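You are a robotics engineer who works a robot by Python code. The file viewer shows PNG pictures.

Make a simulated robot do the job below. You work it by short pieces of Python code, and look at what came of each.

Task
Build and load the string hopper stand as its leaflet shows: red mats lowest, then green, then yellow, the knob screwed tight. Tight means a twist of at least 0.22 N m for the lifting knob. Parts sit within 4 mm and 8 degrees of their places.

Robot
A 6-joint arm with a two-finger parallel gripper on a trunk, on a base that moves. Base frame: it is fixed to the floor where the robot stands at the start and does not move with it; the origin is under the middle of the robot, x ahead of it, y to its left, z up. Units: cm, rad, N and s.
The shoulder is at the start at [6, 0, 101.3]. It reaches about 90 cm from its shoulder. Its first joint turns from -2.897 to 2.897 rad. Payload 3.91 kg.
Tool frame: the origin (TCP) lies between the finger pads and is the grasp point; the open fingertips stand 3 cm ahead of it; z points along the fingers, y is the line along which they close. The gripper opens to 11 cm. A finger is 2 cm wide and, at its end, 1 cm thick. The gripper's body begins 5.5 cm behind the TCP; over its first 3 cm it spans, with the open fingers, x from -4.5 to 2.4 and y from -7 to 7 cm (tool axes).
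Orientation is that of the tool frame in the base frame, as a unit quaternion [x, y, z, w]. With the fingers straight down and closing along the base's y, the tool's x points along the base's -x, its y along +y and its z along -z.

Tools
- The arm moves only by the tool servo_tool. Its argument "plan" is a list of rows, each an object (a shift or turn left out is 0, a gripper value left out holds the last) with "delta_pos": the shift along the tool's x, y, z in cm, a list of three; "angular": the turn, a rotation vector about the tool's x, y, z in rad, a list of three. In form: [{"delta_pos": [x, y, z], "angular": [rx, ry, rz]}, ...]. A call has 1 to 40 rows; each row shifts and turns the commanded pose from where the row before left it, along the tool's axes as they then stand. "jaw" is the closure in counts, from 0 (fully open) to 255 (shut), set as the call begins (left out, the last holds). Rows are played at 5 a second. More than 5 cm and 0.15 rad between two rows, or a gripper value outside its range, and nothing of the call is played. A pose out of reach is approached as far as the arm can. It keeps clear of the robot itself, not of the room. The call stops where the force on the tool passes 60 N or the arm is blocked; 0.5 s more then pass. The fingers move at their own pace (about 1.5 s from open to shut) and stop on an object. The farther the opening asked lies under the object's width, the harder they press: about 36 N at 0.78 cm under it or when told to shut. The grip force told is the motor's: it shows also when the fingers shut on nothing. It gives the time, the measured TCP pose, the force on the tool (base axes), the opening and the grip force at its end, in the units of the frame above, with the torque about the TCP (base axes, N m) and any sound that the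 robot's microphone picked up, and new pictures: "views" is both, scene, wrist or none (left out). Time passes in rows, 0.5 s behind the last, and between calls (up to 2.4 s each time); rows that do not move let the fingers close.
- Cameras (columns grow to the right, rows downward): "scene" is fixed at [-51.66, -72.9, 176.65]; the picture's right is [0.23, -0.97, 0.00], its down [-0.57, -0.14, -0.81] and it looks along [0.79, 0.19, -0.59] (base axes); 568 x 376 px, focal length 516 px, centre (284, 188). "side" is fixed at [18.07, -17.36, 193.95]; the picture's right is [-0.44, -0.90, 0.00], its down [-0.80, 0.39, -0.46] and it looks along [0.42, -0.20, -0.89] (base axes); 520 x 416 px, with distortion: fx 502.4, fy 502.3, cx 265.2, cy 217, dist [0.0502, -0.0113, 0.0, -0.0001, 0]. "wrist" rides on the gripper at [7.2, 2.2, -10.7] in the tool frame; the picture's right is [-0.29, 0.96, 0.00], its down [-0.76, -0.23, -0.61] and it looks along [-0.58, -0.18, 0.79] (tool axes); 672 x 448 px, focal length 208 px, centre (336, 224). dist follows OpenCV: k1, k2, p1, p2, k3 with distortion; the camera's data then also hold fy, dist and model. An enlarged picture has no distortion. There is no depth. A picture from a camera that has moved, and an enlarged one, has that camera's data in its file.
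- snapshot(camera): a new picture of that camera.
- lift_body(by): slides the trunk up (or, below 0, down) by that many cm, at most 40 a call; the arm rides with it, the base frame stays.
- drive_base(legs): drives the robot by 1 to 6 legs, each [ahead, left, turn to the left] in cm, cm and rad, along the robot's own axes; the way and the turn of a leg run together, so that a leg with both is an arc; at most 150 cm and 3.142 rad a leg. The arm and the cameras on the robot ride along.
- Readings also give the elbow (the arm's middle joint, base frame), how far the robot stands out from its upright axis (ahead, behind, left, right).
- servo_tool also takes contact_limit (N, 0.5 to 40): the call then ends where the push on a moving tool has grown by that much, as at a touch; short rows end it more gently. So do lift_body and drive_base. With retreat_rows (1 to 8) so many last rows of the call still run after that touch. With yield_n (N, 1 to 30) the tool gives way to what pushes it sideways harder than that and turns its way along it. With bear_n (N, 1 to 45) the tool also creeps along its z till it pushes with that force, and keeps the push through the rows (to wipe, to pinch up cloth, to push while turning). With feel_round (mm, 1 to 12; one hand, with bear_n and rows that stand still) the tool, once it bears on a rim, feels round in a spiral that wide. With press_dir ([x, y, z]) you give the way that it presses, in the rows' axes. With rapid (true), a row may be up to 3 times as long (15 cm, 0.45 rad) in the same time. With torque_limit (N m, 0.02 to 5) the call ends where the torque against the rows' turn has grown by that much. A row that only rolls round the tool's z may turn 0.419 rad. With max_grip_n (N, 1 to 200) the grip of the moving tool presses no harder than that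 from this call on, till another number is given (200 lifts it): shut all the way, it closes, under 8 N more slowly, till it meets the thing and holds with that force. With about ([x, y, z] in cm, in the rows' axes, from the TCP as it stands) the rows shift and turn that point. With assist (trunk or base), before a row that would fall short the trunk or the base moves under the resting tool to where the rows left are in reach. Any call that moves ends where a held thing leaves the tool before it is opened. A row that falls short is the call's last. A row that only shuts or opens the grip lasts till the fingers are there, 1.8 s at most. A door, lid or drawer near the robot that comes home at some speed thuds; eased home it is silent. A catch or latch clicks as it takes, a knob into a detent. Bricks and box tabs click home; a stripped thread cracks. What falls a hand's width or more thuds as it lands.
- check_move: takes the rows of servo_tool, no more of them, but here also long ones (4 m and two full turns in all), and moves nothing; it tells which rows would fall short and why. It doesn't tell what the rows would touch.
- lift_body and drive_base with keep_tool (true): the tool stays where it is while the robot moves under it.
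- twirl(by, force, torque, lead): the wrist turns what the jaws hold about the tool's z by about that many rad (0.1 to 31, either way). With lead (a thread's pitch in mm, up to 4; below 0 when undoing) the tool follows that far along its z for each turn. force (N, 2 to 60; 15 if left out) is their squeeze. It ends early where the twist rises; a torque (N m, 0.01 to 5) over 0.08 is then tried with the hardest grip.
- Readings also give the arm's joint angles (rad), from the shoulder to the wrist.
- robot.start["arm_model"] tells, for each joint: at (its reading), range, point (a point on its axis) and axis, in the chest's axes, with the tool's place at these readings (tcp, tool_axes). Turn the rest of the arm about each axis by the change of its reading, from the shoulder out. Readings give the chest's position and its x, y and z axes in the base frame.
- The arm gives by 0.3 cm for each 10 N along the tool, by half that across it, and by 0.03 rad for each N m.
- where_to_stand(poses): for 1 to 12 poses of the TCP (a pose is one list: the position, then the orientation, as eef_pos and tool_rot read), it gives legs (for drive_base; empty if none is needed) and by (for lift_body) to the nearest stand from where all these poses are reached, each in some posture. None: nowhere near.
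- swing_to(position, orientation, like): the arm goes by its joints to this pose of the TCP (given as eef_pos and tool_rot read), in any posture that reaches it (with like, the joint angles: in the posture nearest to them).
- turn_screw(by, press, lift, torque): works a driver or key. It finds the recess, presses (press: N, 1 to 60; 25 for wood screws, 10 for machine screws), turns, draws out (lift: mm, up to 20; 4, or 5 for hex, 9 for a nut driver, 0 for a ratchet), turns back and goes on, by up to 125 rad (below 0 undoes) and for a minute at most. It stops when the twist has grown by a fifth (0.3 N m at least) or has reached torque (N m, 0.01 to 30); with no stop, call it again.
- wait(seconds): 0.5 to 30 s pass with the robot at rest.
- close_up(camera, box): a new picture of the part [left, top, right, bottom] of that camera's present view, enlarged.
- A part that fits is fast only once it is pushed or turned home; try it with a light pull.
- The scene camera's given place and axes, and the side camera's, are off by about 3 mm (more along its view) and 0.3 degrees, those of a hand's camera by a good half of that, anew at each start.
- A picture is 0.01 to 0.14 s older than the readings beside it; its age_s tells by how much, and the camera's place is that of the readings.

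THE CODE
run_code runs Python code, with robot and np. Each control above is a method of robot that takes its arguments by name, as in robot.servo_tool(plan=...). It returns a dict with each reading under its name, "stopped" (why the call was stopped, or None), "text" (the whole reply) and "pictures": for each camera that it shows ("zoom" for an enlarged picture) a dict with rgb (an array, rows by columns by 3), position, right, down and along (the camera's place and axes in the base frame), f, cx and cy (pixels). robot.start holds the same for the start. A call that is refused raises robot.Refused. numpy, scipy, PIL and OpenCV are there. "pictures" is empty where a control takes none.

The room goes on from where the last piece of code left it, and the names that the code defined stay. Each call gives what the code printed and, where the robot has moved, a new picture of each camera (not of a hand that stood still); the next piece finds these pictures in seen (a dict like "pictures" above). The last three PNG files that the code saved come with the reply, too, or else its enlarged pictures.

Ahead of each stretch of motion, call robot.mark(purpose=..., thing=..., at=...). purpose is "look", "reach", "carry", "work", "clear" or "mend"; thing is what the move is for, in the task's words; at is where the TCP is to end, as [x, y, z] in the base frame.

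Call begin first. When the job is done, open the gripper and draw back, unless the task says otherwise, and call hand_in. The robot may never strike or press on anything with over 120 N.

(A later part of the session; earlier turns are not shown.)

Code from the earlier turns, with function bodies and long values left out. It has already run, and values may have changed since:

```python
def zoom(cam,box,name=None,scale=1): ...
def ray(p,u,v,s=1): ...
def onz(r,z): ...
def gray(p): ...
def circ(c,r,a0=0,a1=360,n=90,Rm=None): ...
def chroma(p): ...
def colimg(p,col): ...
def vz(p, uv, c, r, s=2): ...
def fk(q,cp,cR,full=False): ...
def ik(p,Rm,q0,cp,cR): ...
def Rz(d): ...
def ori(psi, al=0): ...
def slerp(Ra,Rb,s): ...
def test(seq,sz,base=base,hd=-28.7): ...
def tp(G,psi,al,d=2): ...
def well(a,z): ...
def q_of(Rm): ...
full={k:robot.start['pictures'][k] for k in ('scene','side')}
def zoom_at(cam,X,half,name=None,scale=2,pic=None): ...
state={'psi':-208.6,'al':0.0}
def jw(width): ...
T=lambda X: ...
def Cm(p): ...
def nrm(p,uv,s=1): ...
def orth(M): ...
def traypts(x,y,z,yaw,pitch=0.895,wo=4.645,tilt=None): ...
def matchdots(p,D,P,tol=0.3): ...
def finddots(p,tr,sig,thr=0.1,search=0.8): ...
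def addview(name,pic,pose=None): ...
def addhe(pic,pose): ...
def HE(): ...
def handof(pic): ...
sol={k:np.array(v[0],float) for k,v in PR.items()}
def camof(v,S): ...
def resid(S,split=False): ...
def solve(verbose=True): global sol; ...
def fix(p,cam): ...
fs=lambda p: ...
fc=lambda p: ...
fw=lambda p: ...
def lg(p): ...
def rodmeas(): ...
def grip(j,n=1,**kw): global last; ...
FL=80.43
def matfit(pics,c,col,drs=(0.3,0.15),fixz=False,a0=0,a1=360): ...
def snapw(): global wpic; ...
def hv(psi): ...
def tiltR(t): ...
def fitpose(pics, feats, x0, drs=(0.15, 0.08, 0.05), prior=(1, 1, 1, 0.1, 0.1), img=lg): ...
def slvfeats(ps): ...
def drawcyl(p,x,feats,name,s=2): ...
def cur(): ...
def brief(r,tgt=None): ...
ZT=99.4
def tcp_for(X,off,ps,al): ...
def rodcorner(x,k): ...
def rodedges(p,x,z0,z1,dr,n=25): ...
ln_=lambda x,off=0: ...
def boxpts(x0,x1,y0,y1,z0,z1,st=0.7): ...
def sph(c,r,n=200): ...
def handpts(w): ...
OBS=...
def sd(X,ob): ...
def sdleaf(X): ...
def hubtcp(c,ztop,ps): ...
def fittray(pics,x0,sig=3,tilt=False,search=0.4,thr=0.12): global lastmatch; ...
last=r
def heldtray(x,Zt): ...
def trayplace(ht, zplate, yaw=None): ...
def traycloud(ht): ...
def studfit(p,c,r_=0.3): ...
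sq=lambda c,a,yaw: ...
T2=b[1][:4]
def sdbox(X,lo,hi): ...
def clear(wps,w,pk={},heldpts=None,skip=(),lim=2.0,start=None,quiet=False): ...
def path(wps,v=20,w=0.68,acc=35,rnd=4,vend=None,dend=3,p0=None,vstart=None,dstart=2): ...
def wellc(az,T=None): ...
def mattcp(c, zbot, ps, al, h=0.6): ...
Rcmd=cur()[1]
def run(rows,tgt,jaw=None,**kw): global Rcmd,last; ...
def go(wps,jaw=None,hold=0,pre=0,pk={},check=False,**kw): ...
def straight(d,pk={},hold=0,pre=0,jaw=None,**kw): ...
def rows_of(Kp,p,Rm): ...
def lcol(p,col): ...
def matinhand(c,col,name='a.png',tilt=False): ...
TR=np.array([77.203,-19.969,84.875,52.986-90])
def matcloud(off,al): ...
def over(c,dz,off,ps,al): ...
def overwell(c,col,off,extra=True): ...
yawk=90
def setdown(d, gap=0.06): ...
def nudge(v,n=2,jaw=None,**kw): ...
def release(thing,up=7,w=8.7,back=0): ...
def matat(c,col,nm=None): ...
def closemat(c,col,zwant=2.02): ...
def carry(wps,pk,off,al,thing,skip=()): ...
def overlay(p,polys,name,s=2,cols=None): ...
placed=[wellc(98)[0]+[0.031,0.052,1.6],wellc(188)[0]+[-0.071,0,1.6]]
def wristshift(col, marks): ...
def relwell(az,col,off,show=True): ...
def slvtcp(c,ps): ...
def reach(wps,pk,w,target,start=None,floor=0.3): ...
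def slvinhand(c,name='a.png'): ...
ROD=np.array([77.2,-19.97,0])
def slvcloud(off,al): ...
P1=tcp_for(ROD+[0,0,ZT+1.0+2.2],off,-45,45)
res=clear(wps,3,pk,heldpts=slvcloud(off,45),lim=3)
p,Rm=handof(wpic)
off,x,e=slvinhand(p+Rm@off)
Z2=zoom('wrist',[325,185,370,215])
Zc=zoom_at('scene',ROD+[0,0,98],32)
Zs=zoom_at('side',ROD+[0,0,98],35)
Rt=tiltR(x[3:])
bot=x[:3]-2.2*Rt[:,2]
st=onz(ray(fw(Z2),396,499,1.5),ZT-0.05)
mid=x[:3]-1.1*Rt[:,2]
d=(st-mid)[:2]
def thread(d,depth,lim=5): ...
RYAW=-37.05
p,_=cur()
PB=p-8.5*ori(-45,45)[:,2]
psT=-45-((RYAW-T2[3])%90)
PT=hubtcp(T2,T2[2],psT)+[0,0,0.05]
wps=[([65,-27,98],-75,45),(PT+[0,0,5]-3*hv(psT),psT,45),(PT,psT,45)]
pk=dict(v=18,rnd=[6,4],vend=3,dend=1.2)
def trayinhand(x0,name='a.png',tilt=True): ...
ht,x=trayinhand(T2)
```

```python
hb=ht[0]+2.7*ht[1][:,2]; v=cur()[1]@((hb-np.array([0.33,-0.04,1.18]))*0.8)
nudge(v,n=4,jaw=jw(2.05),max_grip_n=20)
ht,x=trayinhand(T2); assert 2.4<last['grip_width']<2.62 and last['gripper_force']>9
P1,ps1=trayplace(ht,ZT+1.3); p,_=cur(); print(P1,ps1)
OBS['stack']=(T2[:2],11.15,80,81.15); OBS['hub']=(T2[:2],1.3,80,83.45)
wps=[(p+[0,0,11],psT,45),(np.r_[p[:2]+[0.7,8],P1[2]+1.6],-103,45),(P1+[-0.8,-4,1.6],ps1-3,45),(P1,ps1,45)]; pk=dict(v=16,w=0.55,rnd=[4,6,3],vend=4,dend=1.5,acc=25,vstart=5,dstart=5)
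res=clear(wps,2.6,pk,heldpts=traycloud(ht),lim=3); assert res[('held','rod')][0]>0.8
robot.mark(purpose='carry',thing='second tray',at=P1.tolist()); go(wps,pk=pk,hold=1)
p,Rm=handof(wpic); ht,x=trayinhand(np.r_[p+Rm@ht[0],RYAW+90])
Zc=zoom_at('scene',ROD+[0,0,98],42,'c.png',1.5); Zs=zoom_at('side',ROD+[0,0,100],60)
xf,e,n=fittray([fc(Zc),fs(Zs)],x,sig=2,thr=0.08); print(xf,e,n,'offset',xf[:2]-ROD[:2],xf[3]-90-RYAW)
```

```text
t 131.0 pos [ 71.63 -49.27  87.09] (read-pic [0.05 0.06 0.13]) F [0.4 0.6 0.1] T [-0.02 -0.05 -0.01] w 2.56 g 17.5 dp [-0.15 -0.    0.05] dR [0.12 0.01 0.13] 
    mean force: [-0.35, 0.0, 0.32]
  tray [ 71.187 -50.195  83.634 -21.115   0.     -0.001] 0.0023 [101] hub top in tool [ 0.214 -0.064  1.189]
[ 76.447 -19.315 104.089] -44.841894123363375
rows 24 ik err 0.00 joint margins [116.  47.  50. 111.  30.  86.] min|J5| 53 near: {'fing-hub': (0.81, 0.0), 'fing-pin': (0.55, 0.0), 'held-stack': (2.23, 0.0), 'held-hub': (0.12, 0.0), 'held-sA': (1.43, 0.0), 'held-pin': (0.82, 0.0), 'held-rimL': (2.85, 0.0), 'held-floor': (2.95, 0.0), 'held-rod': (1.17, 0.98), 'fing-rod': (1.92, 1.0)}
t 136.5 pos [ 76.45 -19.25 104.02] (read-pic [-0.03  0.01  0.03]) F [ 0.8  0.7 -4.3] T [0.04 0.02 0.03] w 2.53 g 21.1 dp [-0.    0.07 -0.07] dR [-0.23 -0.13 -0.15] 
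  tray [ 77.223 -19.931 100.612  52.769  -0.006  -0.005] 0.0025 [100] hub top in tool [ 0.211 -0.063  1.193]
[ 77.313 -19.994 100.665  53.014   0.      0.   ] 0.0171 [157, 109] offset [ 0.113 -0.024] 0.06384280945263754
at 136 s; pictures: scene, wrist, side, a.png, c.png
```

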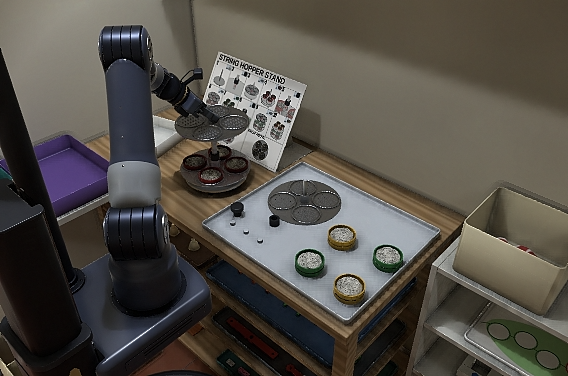

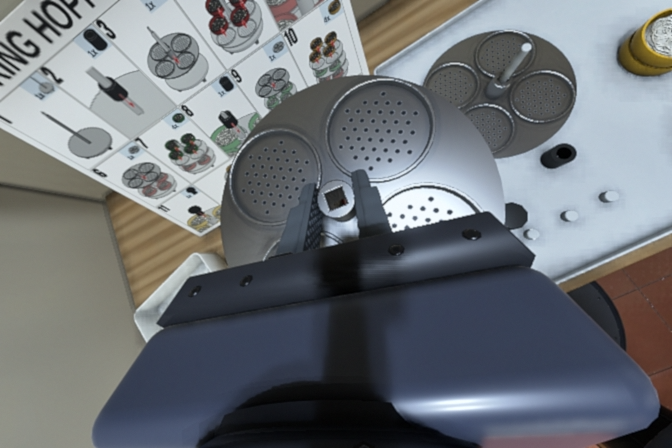

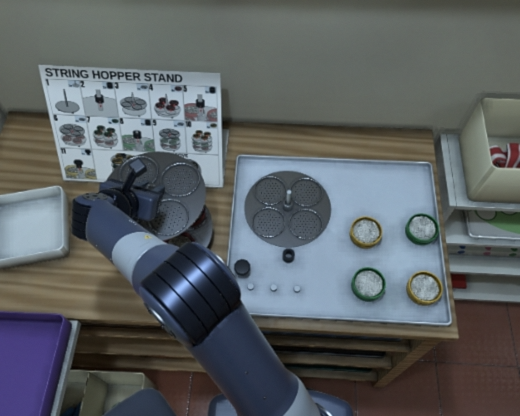

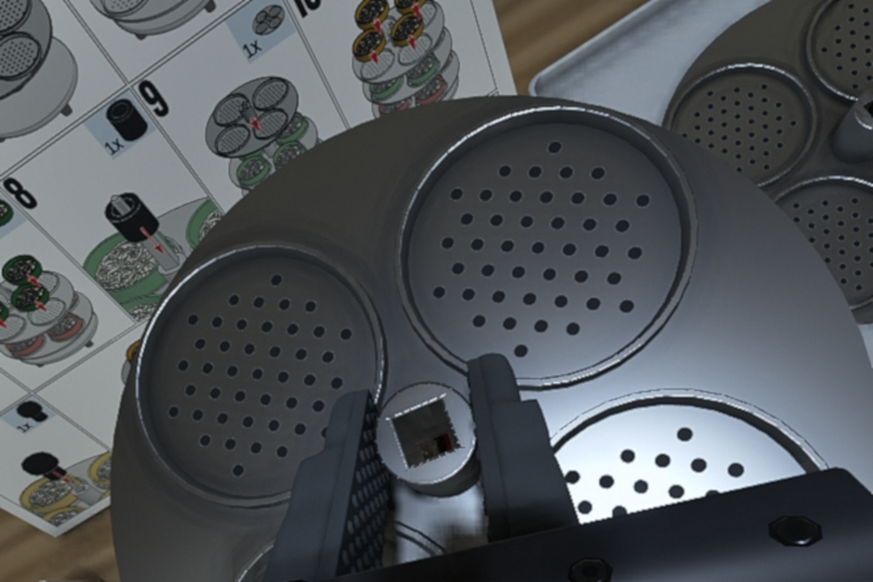

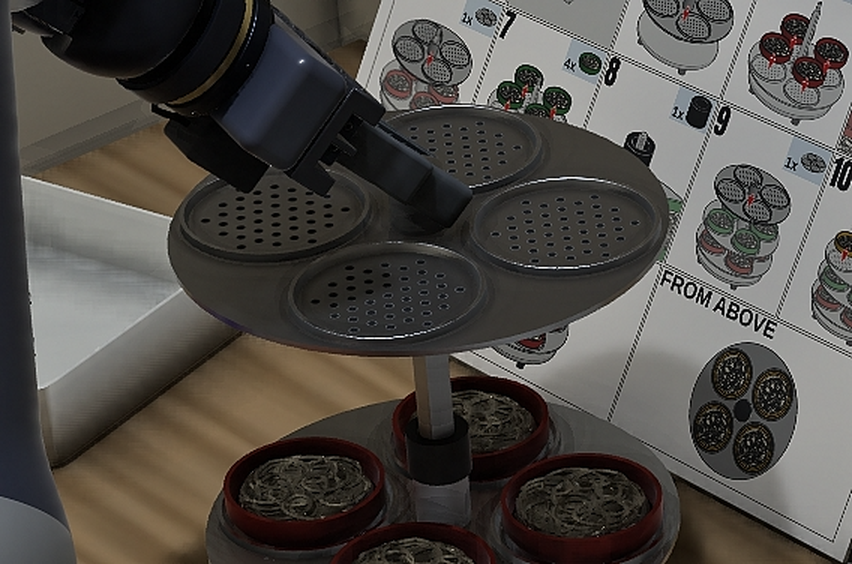

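```python
Za=zoom('scene',[255,165,355,240]);Zb=zoom('side',[235,160,345,260]); best=[]
for yw in np.arange(-36,-14,1.5):
    x2,e,n=fittray([fc(Za),fs(Zb)],np.r_[T2[:2],80.76,yw],sig=2,thr=0.1,search=0.1); best.append((sum(n)/(1+20*e),x2,e,n))
b=max(best,key=lambda t:t[0]); print(b); T3=b[1][:4]
robot.mark(purpose='carry',thing='second tray',at=[76.35,-19.25,93.5])
r=thread([-0.1,0.02],4.9,lim=9)
p,Rm=handof(wpic); ht,x=trayinhand(np.r_[p+Rm@ht[0],RYAW+90])
Zc=zoom_at('scene',ROD+[0,0,94],42); Zs=zoom_at('side',ROD+[0,0,96],60)
xf,e,n=fittray([fc(Zc),fs(Zs)],x,sig=2,thr=0.08); print(xf,e,n,'offset',xf[:2]-ROD[:2],xf[3]-90-RYAW)
```

```text
(302.53623188405794, array([ 71.273, -50.222,  80.742, -29.105,   0.   ,   0.   ]), 0.0052, [162, 172])
t 139.1 pos [ 76.39 -19.21  99.18] (read-pic [-0.   -0.03 -0.01]) F [-0.2  0.8 -3.5] T [ 0.04  0.03 -0.01] w 2.53 g 21.1 dp [0.05 0.01 0.06] dR [-0.24 -0.16 -0.05] 
  tray [ 77.16  -19.873  95.793  52.857  -0.005  -0.005] 0.0026 [101] hub top in tool [ 0.21  -0.064  1.195]
[ 77.163 -19.974  95.818  53.033   0.      0.   ] 0.0158 [156, 111] offset [-0.037 -0.004] 0.08321745848379436
at 139 s; pictures: scene, wrist, side, a.png
```

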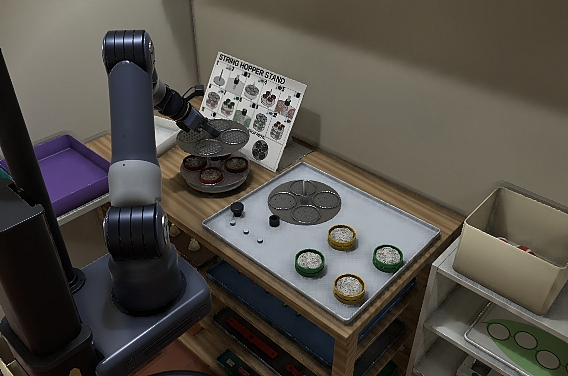

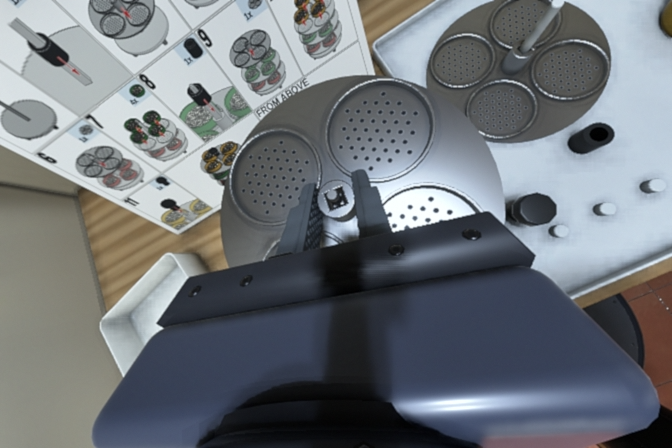

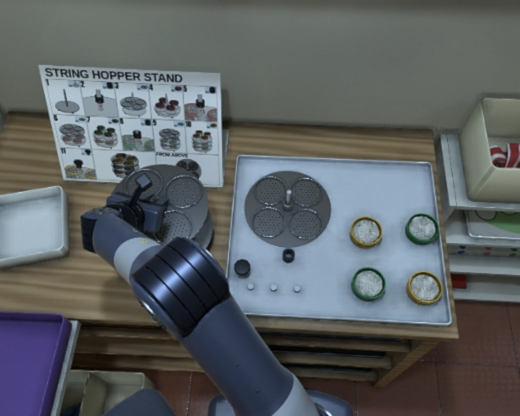

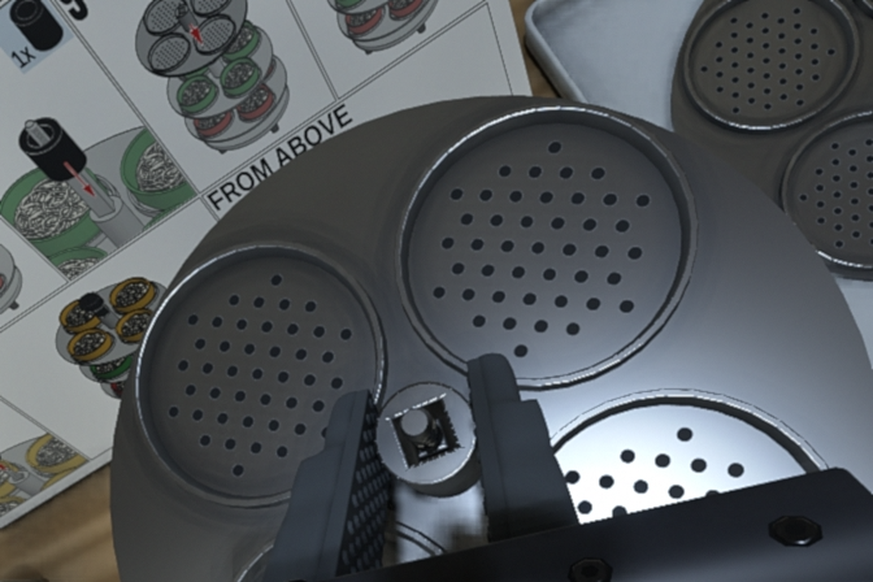

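```python
straight(np.array([0.02,0.0,90.075+0.1-xf[2]]),pk=dict(v=5,acc=8,vend=2,dend=0.7),hold=1)
p,Rm=handof(wpic); ht,x=trayinhand(np.r_[p+Rm@ht[0],RYAW+90])
Zc=zoom_at('scene',ROD+[0,0,91],42,'c.png',1.5); Zs=zoom_at('side',ROD+[0,0,91],60)
xf,e,n=fittray([fc(Zc),fs(Zs)],x,sig=2,thr=0.08); print(xf,e,n); assert not last['stopped'] and xf[2]<90.35
for k in ('w_left','w_near','w_far','w_right','slv2'): OBS.pop(k)
OBS['tier']=(ROD[:2],11.15,82,90.075+.4); OBS['slv1']=(ROD[:2],1.3,82,92.775)
p,_=cur(); PB=p-8*ori(-45,45)[:,2]; PK=mattcp(sol['g2'],82.02,-95,0,h=0.57)
wps=[([62,-25,100],-62,30),(PK+[0.5,1,9],-95,0),(PK,-95,0)]; pk=dict(v=20,rnd=[7,5],vend=4,dend=2)
reach(wps,pk,8.9,('g2',),start=(PB,-45,45))
robot.mark(purpose='clear',thing='second tray',at=PB.tolist())
go([(PB,-45,45)],jaw=jw(4.4),pre=2,pk=dict(v=14))
robot.mark(purpose='reach',thing='green mat',at=PK.tolist()); go(wps,pk=pk,jaw=jw(8.9))
print(matinhand(sol['g2'],'g'))
Za=zoom_at('scene',ROD+[0,0,90],42,'b.png',1.5); Zb=zoom_at('side',ROD+[0,0,90],55); xf,e,n=fittray([fc(Za),fs(Zb)],np.r_[ROD[:2],90.075,RYAW+90],sig=2,thr=0.08); print(xf,e,n)
```

```text
t 141.4 pos [ 76.39 -19.25  93.48] (read-pic [-0.13 -0.08 -0.01]) F [-2.7  1.2 -2.5] T [ 0.05  0.09 -0.03] w 2.53 g 21.5 dp [-0.02 -0.04 -0.06] dR [-0.23  0.02 -0.17] 
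  tray [ 77.202 -19.878  90.089  52.616  -0.002   0.001] 0.0024 [97] hub top in tool [ 0.214 -0.067  1.196]
[ 77.235 -19.975  90.174  52.668   0.      0.   ] 0.0091 [153, 87]
rows 19 ik err 0.00 joint margins [110.  74.  42. 106.  63.  34.] min|J5| 35 near: {'fing-g2': (0.58, 0.92), 'fing-rimF': (2.3, 1.0), 'fing-floor': (2.18, 1.0)}
t 144.2 pos [ 72.42 -15.33  99.13] (read-pic [-0.09  0.04  0.11]) F [-0.6  0.1 -0.2] T [0. 0. 0.] w 4.43 g 0.0 dp [ 0.02 -0.08 -0.01] dR [-0.31 -0.01  0.05] 
t 149.0 pos [ 43.92 -57.15  85.6 ] (read-pic [ 0.1   0.18 -0.1 ]) F [ 0.7 -0.6  1.3] T [ 0.01 -0.04  0.  ] w 8.85 g 0.0 dp [ 0.04  0.04 -0.01] dR [ 0.12 -0.22  0.11] 
(array([-0.207, -0.082,  2.008]), array([ 43.982, -57.029,  83.645,  -0.   ,  -0.   ]), 0.0032)
[ 77.225 -19.969  90.08   52.61    0.      0.   ] 0.004 [84, 170]
at 149 s; pictures: scene, wrist, side, c.png, a.png, b.png
```

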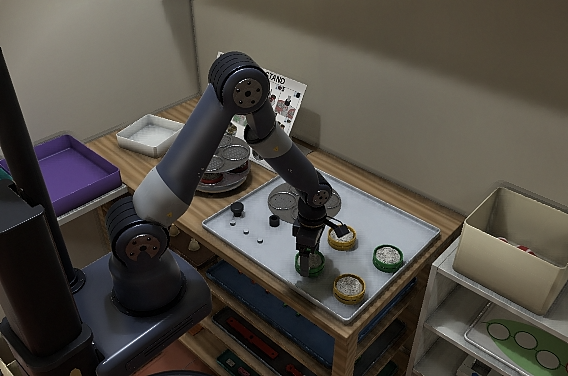

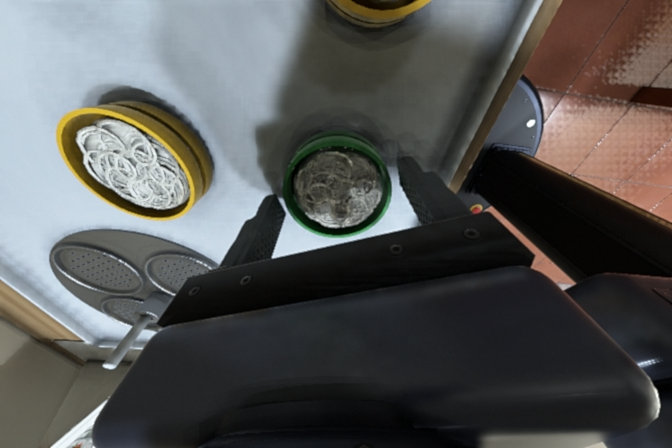

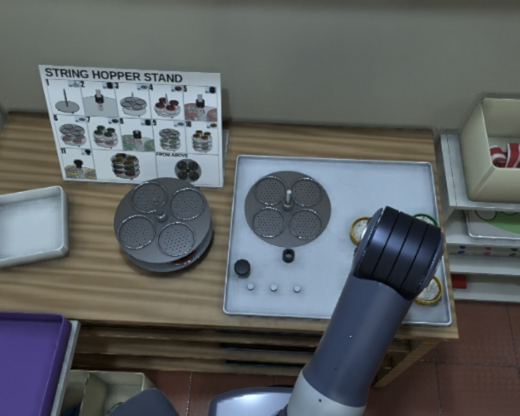

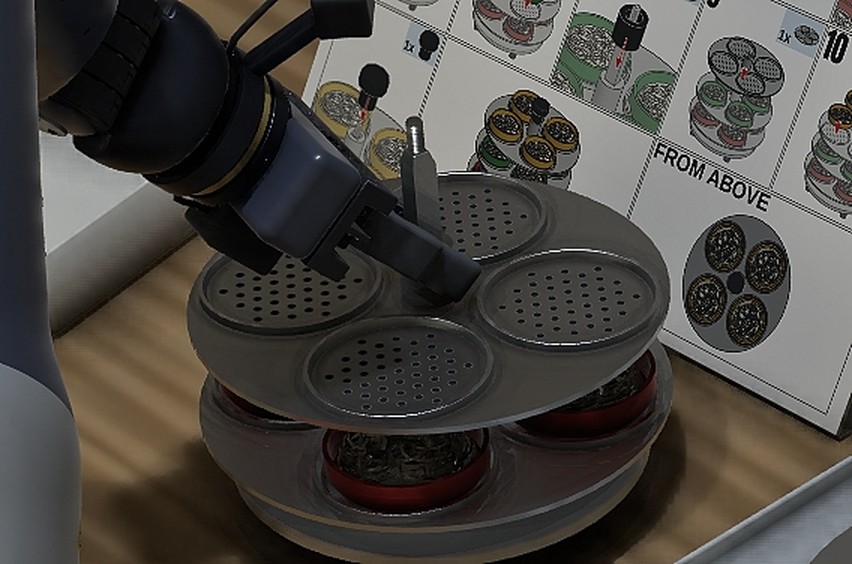

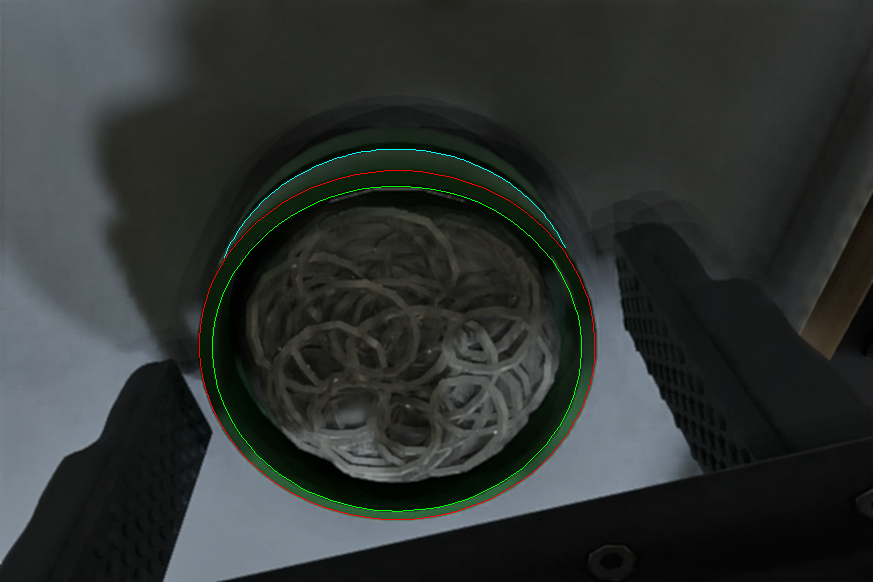

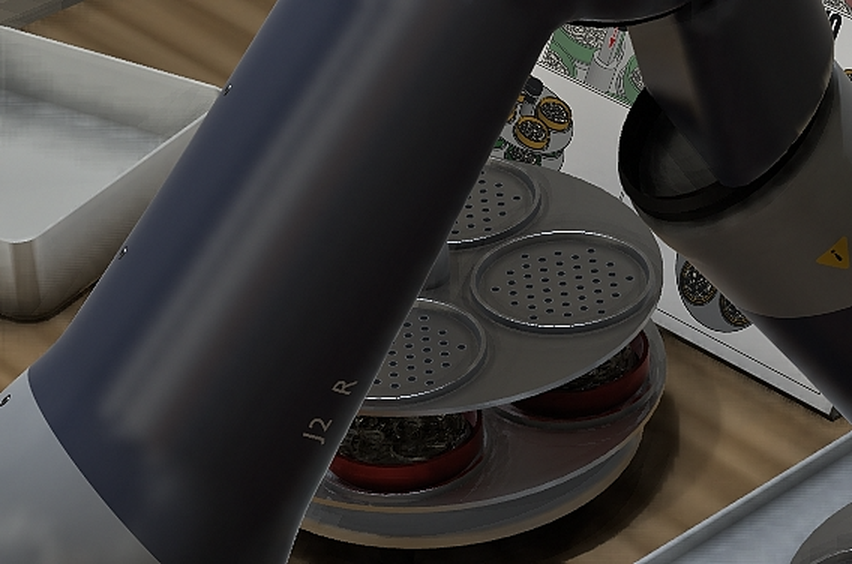

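```python
TR=np.r_[xf[:3],xf[3]-90]
_ws=wristshift
def wristshift(col,marks):
    Z=zoom('wrist',[86,0,586,333])
    try:
        x,e,n=fittray([fw(Z)],TR+[0,0,0,yawk],sig=2.2,thr=0.12,search=0.3); print('   dots',(x[:3]-TR[:3]).round(2),e,n)
        if n[0]>25 and e<0.015: return x[:3]-TR[:3],Z
    except Exception as ex: pass
    return _ws(col,marks) if marks else (None,Z)
off=closemat(sol['g2'],'g'); OBS['g2']=(sol['g2'][:2],3.8,80,82.02)
p,_=cur(); c,a=wellc(98); ps,al=-86,0; PW=over(c,1.0,off,ps,al)
wps=[(p+[0.6,1,10],-95,al),([63,-15,PW[2]+3.5],ps,al),(PW+[-0.8,0.6,3.5],ps,al),(PW,ps,al)]; pk=dict(v=20,rnd=[6,7,3],vend=5,dend=1.5,vstart=6,dstart=1,acc=30)
dp=carry(wps,pk,off,al,'green mat')
o=relwell(98,'g',off)
```

```text
t 150.9 pos [ 43.96 -57.21  85.61] (read-pic [0.02 0.12 0.03]) F [-0.5 -0.4  1. ] T [-0.04  0.02  0.01] w 7.52 g 5.6 dp [ 0.01 -0.06  0.01] dR [ 0.17 -0.08  0.06] 
    mean force: [-0.01, -0.61, 1.21]
  before [-0.213 -0.084  2.016] held [-0.116 -0.1    2.081] 0.006
rows 22 ik err 0.00 joint margins [123.  64.  45. 164.  45.  34.] min|J5| 35 near: {'fing-g2': (0.59, 0.0), 'fing-floor': (2.18, 0.0), 'held-g2': (-0.09, 0.0), 'held-floor': (1.5, 0.0), 'held-slv1': (1.52, 1.0), 'held-rod': (1.98, 1.0), 'held-tier': (0.61, 1.0), 'fing-tier': (1.29, 1.0)}
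t 156.3 pos [ 76.3  -13.52  94.83] (read-pic [-0.05 -0.09 -0.14]) F [-0.8 -0.3 -0.4] T [ 0.02  0.   -0.03] w 7.52 g 5.3 dp [0.05 0.02 0.07] dR [ 0.05  0.07 -0.04] 
   dots [-0.01  0.11  0.07] 0.0086 [93]
   {'robot': [0.04, 0.02, 1.07], 'wrist': [0.07, -0.04, 1.07], 'scene': [0.25, -0.06, 1.07]}
at 156 s; pictures: scene, wrist, side, a.png
```

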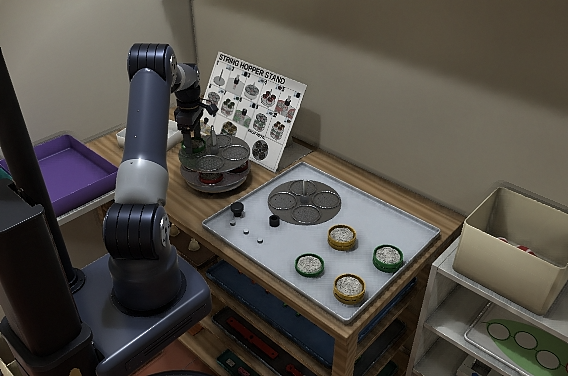

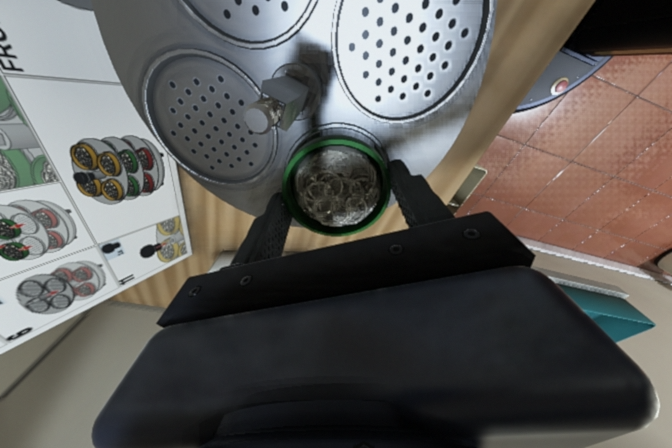

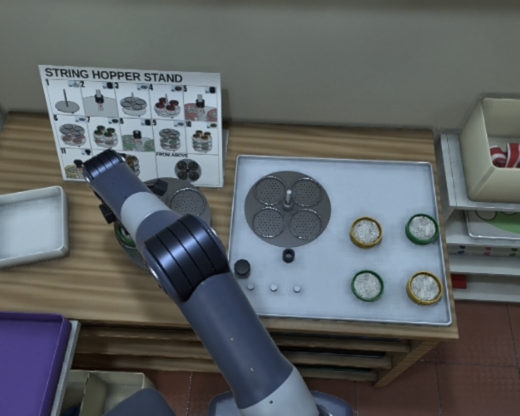

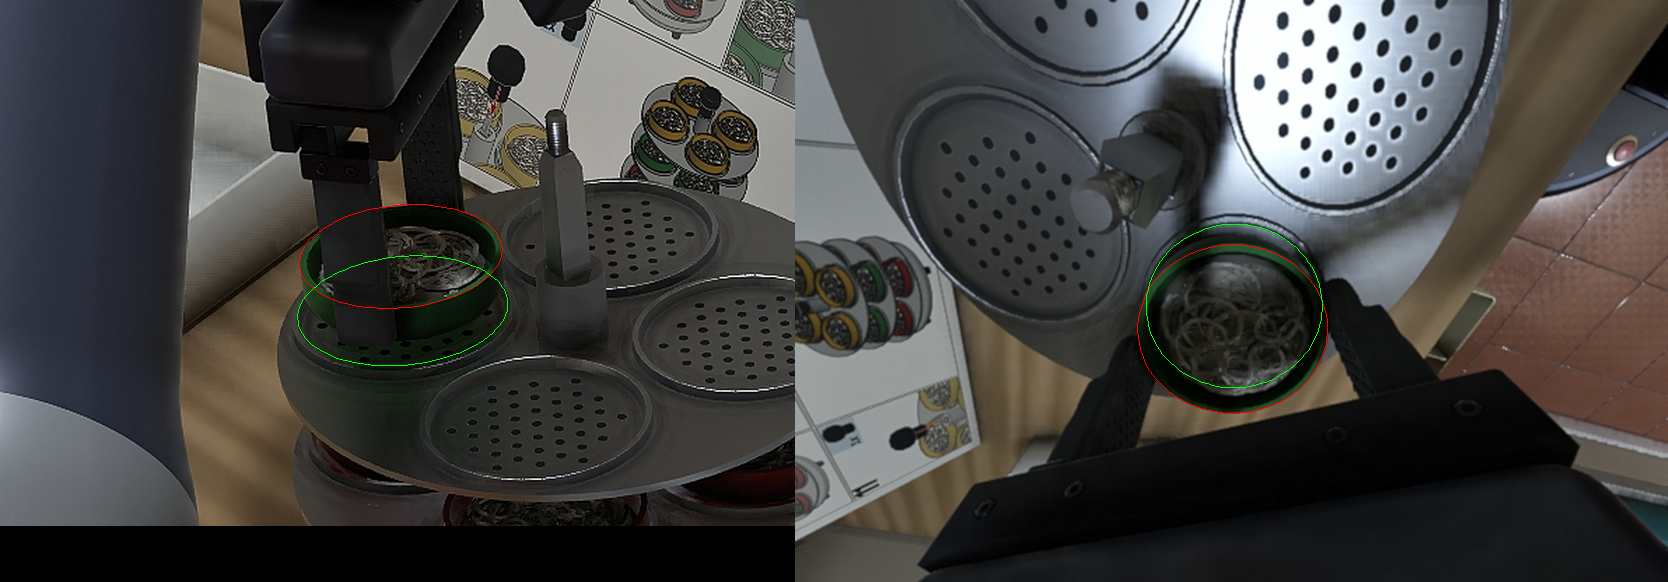

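```python
def fuse(o,c):
    A=[];b=[]
    for k,v in o.items():
        if k in('robot','wrist'):
            s=0.11 if k=='robot' else 0.08; A+=list(np.eye(3)/s); b+=list(v/s)
        else:
            q=fix(full[k],k); d=c-q['position']; d/=np.linalg.norm(d); u=np.cross(d,[0,0,1.]); u/=np.linalg.norm(u); w_=np.cross(u,d)
            for n in (u,w_): A.append(n/0.05); b.append(n@v/0.05)
    d=np.linalg.lstsq(np.array(A),np.array(b),rcond=None)[0]; print('   fused',d.round(2)); return d
def seat(az,col,off,o,dp):
    c=wellc(az)[0]; d=fuse(o,c); assert np.linalg.norm(d[:2])<0.5 and 0.55<d[2]<1.5
    setdown(d-0.25*dp,gap=0.07); d=fuse(relwell(az,col,off),c)
    assert not last['stopped'] and np.linalg.norm(d[:2])<0.2 and d[2]<0.27,d
    OBS['w%d'%az]=(c[:2],3.8,84,TR[2]+1.6); return c
def checkmat(c,col,nm='b.png'):
    m=matat(c+[0,0,1.6],col,nm); print('seated mat off by',(m[0]-c-[0,0,1.6]).round(2),m[1:]); placed.append(np.r_[m[0][:2],TR[2]+1.6])
cprev=seat(98,'g',off,o,dp)
low=matat(np.r_[sol['g2'][:2],82.02],'g'); print(low); cl=np.r_[low[0][:2],82.02]; OBS['g2']=(cl[:2],3.8,80,82.02)
p,_=cur(); PB=p+[0,0,4]; PK=mattcp(cl,FL,-92,0,h=0.58)
wps=[([63,-15,PB[2]+0.5],-87,0),(PK+[0.6,1,10],-92,0),(PK,-92,0)]; pk=dict(v=21,rnd=[7,5],vend=4,dend=2)
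reach(wps,pk,8.9,('g2',),start=(PB,-86,0))
release('green mat',up=4,w=8.9)
robot.mark(purpose='reach',thing='green mat',at=PK.tolist()); go(wps,pk=pk)
checkmat(cprev,'g')
off=closemat(cl,'g'); del OBS['g2']
p,_=cur(); c,a=wellc(-82); ps,al=-86,0; PW=over(c,1.0,off,ps,al)
wps=[(p+[0.6,0.6,11],-92,al),(PW+[-4,-4,3.8],ps,al),(PW,ps,al)]; pk=dict(v=20,rnd=[6,5],vend=5,dend=1.5,vstart=6,dstart=1,acc=30)
wps=[(p+[0.6,0.6,11],-92,al),(PW+[-1.2,-1.2,4],ps,al),(PW,ps,al)]
dp=carry(wps,pk,off,al,'green mat')
o=relwell(-82,'g',off)
```

```text
fused [ 0.12 -0.07  1.11]
t 157.5 pos [ 76.2  -13.45  93.8 ] (read-pic [-0.06 -0.02 -0.01]) F [-0.2  0.2 -0.1] T [-0.01  0.01  0.01] w 7.52 g 5.5 dp [ 0.   -0.01 -0.01] dR [ 0.02  0.06 -0.13] 
   dots [0.06 0.09 0.02] 0.0157 [88]
   {'robot': [-0.06, 0.09, 0.04], 'scene': [0.05, -0.02, 0.04]}
   fused [ 0.   -0.01  0.05]
(array([ 43.878, -57.181,  82.023]), 0.006, [72, 72])
rows 21 ik err 0.00 joint margins [123.  66.  45. 164.  43.  31.] min|J5| 33 near: {'fing-g2': (0.6, 0.93), 'fing-rimF': (1.97, 1.0), 'fing-floor': (0.6, 1.0)}
t 159.4 pos [ 76.06 -13.47  97.71] (read-pic [-0.08 -0.01 -0.02]) F [-0.7 -0.7  0.8] T [ 0.01  0.   -0.01] w 8.90 g 0.1 dp [-0.14 -0.02 -0.09] dR [-0.04  0.11 -0.01] 
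t 164.6 pos [ 43.91 -57.18  83.87] (read-pic [-0.02 -0.03 -0.12]) F [ 0.7  0.1 -0.3] T [0.   0.01 0.01] w 8.90 g 0.0 dp [ 0.03  0.   -0.16] dR [ 0.22 -0.18  0.19] 
seated mat off by [-0.13 -0.06  0.01] (0.004, [72])
t 166.8 pos [ 43.89 -57.11  84.  ] (read-pic [ 0.11  0.02 -0.07]) F [ 0.7 -0.5 -0.3] T [-0.02 -0.01 -0.01] w 7.54 g 5.2 dp [0.   0.07 0.09] dR [-0.04 -0.08 -0.22] 
    mean force: [-0.12, 0.12, -0.25]
  before [-0.12  -0.033  1.968] held [-0.078 -0.099  1.977] 0.0056
rows 19 ik err 0.00 joint margins [137.  62.  51. 164.  45.  31.] min|J5| 33 near: {'fing-rimF': (2.39, 0.0), 'fing-floor': (0.57, 0.0), 'held-floor': (-0.0, 0.0), 'held-slv1': (1.51, 1.0), 'held-rod': (1.95, 1.0), 'held-tier': (0.61, 1.0), 'fing-tier': (1.18, 1.0)}
t 171.8 pos [ 78.09 -26.62  94.56] (read-pic [-0.05  0.06 -0.14]) F [ 0.5  0.3 -1.2] T [ 0.02 -0.01 -0.01] w 7.54 g 5.7 dp [ 0.09 -0.02 -0.1 ] dR [-0.03 -0.03 -0.22] 
   dots [-0.07  0.01  0.04] 0.0502 [36]
   {'robot': [0.09, -0.02, 0.9], 'scene': [0.35, -0.1, 0.9]}
at 172 s; pictures: scene, wrist, side, b.png, a.png
```

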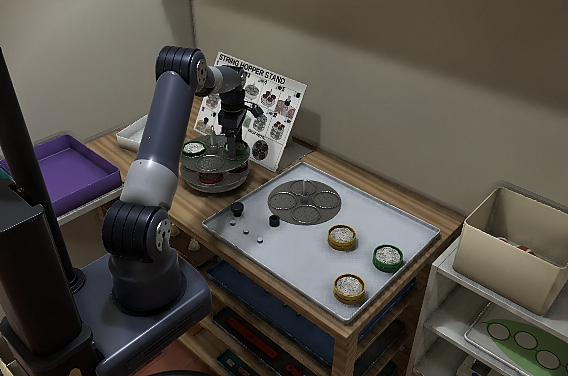

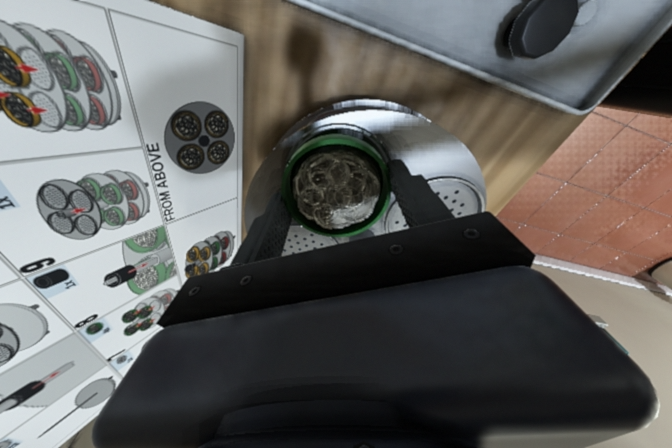

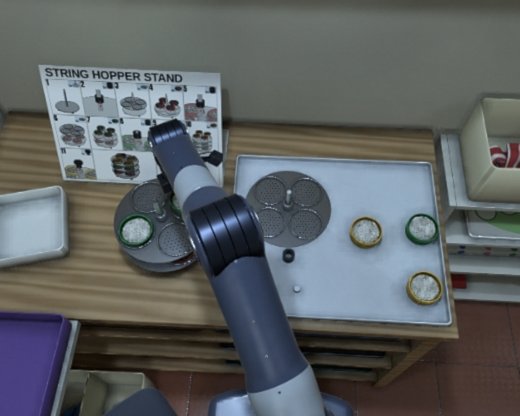

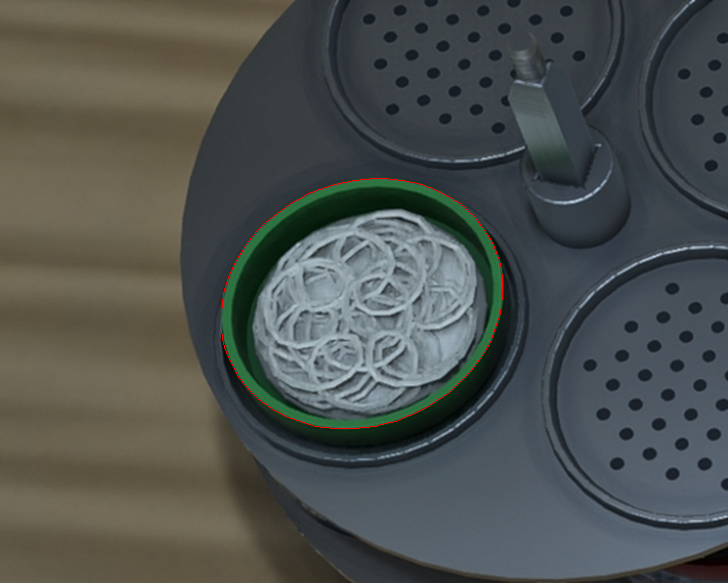

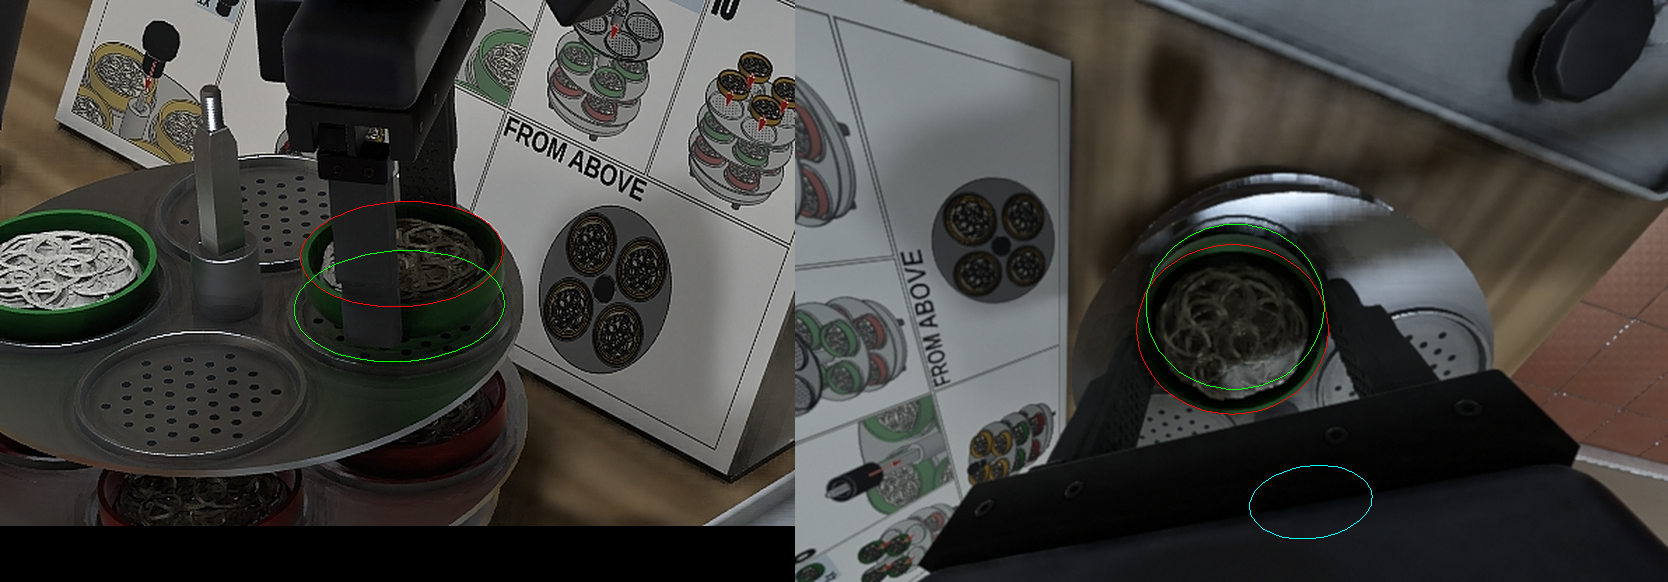

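```python
_fuse=fuse
def fuse(o,c):
    o=dict(o)
    if 'scene' in o: o['scene']=o['scene']-0.16*hv(23)
    o['robot']=o['robot']-[0.05,0,0]
    return _fuse(o,c)
cprev=seat(-82,'g',off,o,dp)
p,_=cur(); PB=p+[0,0,4]; PK=mattcp(sol['g1'],82.02,-124,0,h=0.57)
wps=[(PK+[1,2,10],-124,0),(PK,-124,0)]; pk=dict(v=21,rnd=[6],vend=4,dend=2)
wps=[([73,-36,PB[2]+0.3],-92,0)]+wps; pk['rnd']=[6,5]
reach(wps,pk,8.9,('g1',),start=(PB,-86,0))
release('green mat',up=4,w=8.9)
robot.mark(purpose='reach',thing='green mat',at=PK.tolist()); go(wps,pk=pk)
checkmat(cprev,'g')
off=closemat(sol['g1'],'g'); OBS['g1']=(sol['g1'][:2],3.8,80,82.02)
p,_=cur(); c,a=wellc(8); ps,al=-168,0; PW=over(c,1.0,off,ps,al)
wps=[(p+[0.6,1,10],-125,al),(PW+[-1,-14,4.2],ps+4,al),(PW+[0.2,-0.8,3.8],ps,al),(PW,ps,al)]; pk=dict(v=20,rnd=[6,7,3],vend=5,dend=1.5,vstart=6,dstart=1,acc=30)
dp=carry(wps,pk,off,al,'green mat')
o=relwell(8,'g',off)
```

```text
fused [ 0.11 -0.16  0.94]
t 172.8 pos [ 77.86 -26.51  93.86] (read-pic [-0.02  0.01 -0.  ]) F [-0.7  0.  -0.1] T [ 0.04 -0.03 -0.01] w 7.54 g 5.8 dp [-0.14 -0.04  0.2 ] dR [-0.06 -0.03 -0.24] 
   dots [-0.01  0.02  0.08] 0.0647 [33]
   {'robot': [-0.14, 0.09, 0.21], 'scene': [0.02, -0.05, 0.21]}
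   fused [-0.14 -0.07  0.2 ]
rows 20 ik err 0.00 joint margins [134.  52.  51. 164.  43.  57.] min|J5| 61 near: {'fing-g1': (0.63, 0.93), 'fing-floor': (2.18, 1.0)}
t 174.9 pos [ 78.06 -26.5   97.71] (read-pic [-0.15 -0.01  0.08]) F [-1.1  0.6  0.3] T [0.02 0.   0.01] w 8.94 g 0.0 dp [ 0.2   0.01 -0.15] dR [0.02 0.05 0.19] 
t 179.8 pos [ 50.35 -76.7   85.58] (read-pic [ 0.07  0.01 -0.06]) F [-1.   0.7 -0.3] T [-0.05 -0.02  0.03] w 8.94 g 0.1 dp [-0.01 -0.05 -0.03] dR [ 0.2   0.   -0.02] 
seated mat off by [-0.05 -0.09 -0.04] (0.005, [14, 72])
t 182.0 pos [ 50.28 -76.63  85.48] (read-pic [-0.08  0.04 -0.07]) F [-0.2  0.2 -0.2] T [-0.01  0.   -0.03] w 7.47 g 9.6 dp [-0.11  0.1  -0.03] dR [0.07 0.18 0.02] 
    mean force: [-0.29, 0.27, -0.02]
  before [-0.251 -0.106  2.09 ] held [-0.148 -0.096  2.016] 0.0049
rows 24 ik err 0.00 joint margins [130.  52.  31. 164.  32.  57.] min|J5| 61 near: {'fing-g1': (0.46, 0.0), 'fing-floor': (2.05, 0.0), 'held-g1': (-0.15, 0.0), 'held-rimR': (0.46, 0.0), 'held-floor': (1.44, 0.0), 'held-rod': (2.02, 1.0), 'held-slv1': (1.56, 1.0), 'held-w-82': (1.7, 0.97), 'fing-w98': (1.6, 1.0), 'held-tier': (0.61, 1.0), 'held-w98': (1.76, 1.0), 'fing-tier': (1.22, 1.0), 'fing-w-82': (2.3, 0.99)}
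t 188.2 pos [ 83.63 -19.07  94.77] (read-pic [-0.15 -0.05  0.11]) F [ 0.3 -0.6  0.2] T [ 0.   -0.01 -0.01] w 7.47 g 9.1 dp [ 0.02 -0.04  0.08] dR [-0.08  0.01  0.2 ] 
   dots [ 0.07 -0.27 -0.1 ] 0.0692 [45]
   {'robot': [0.01, -0.05, 1.08], 'wrist': [-0.03, 0.07, 1.07], 'scene': [0.07, 0.09, 1.08]}
at 188 s; pictures: scene, wrist, side, b.png, a.png
```

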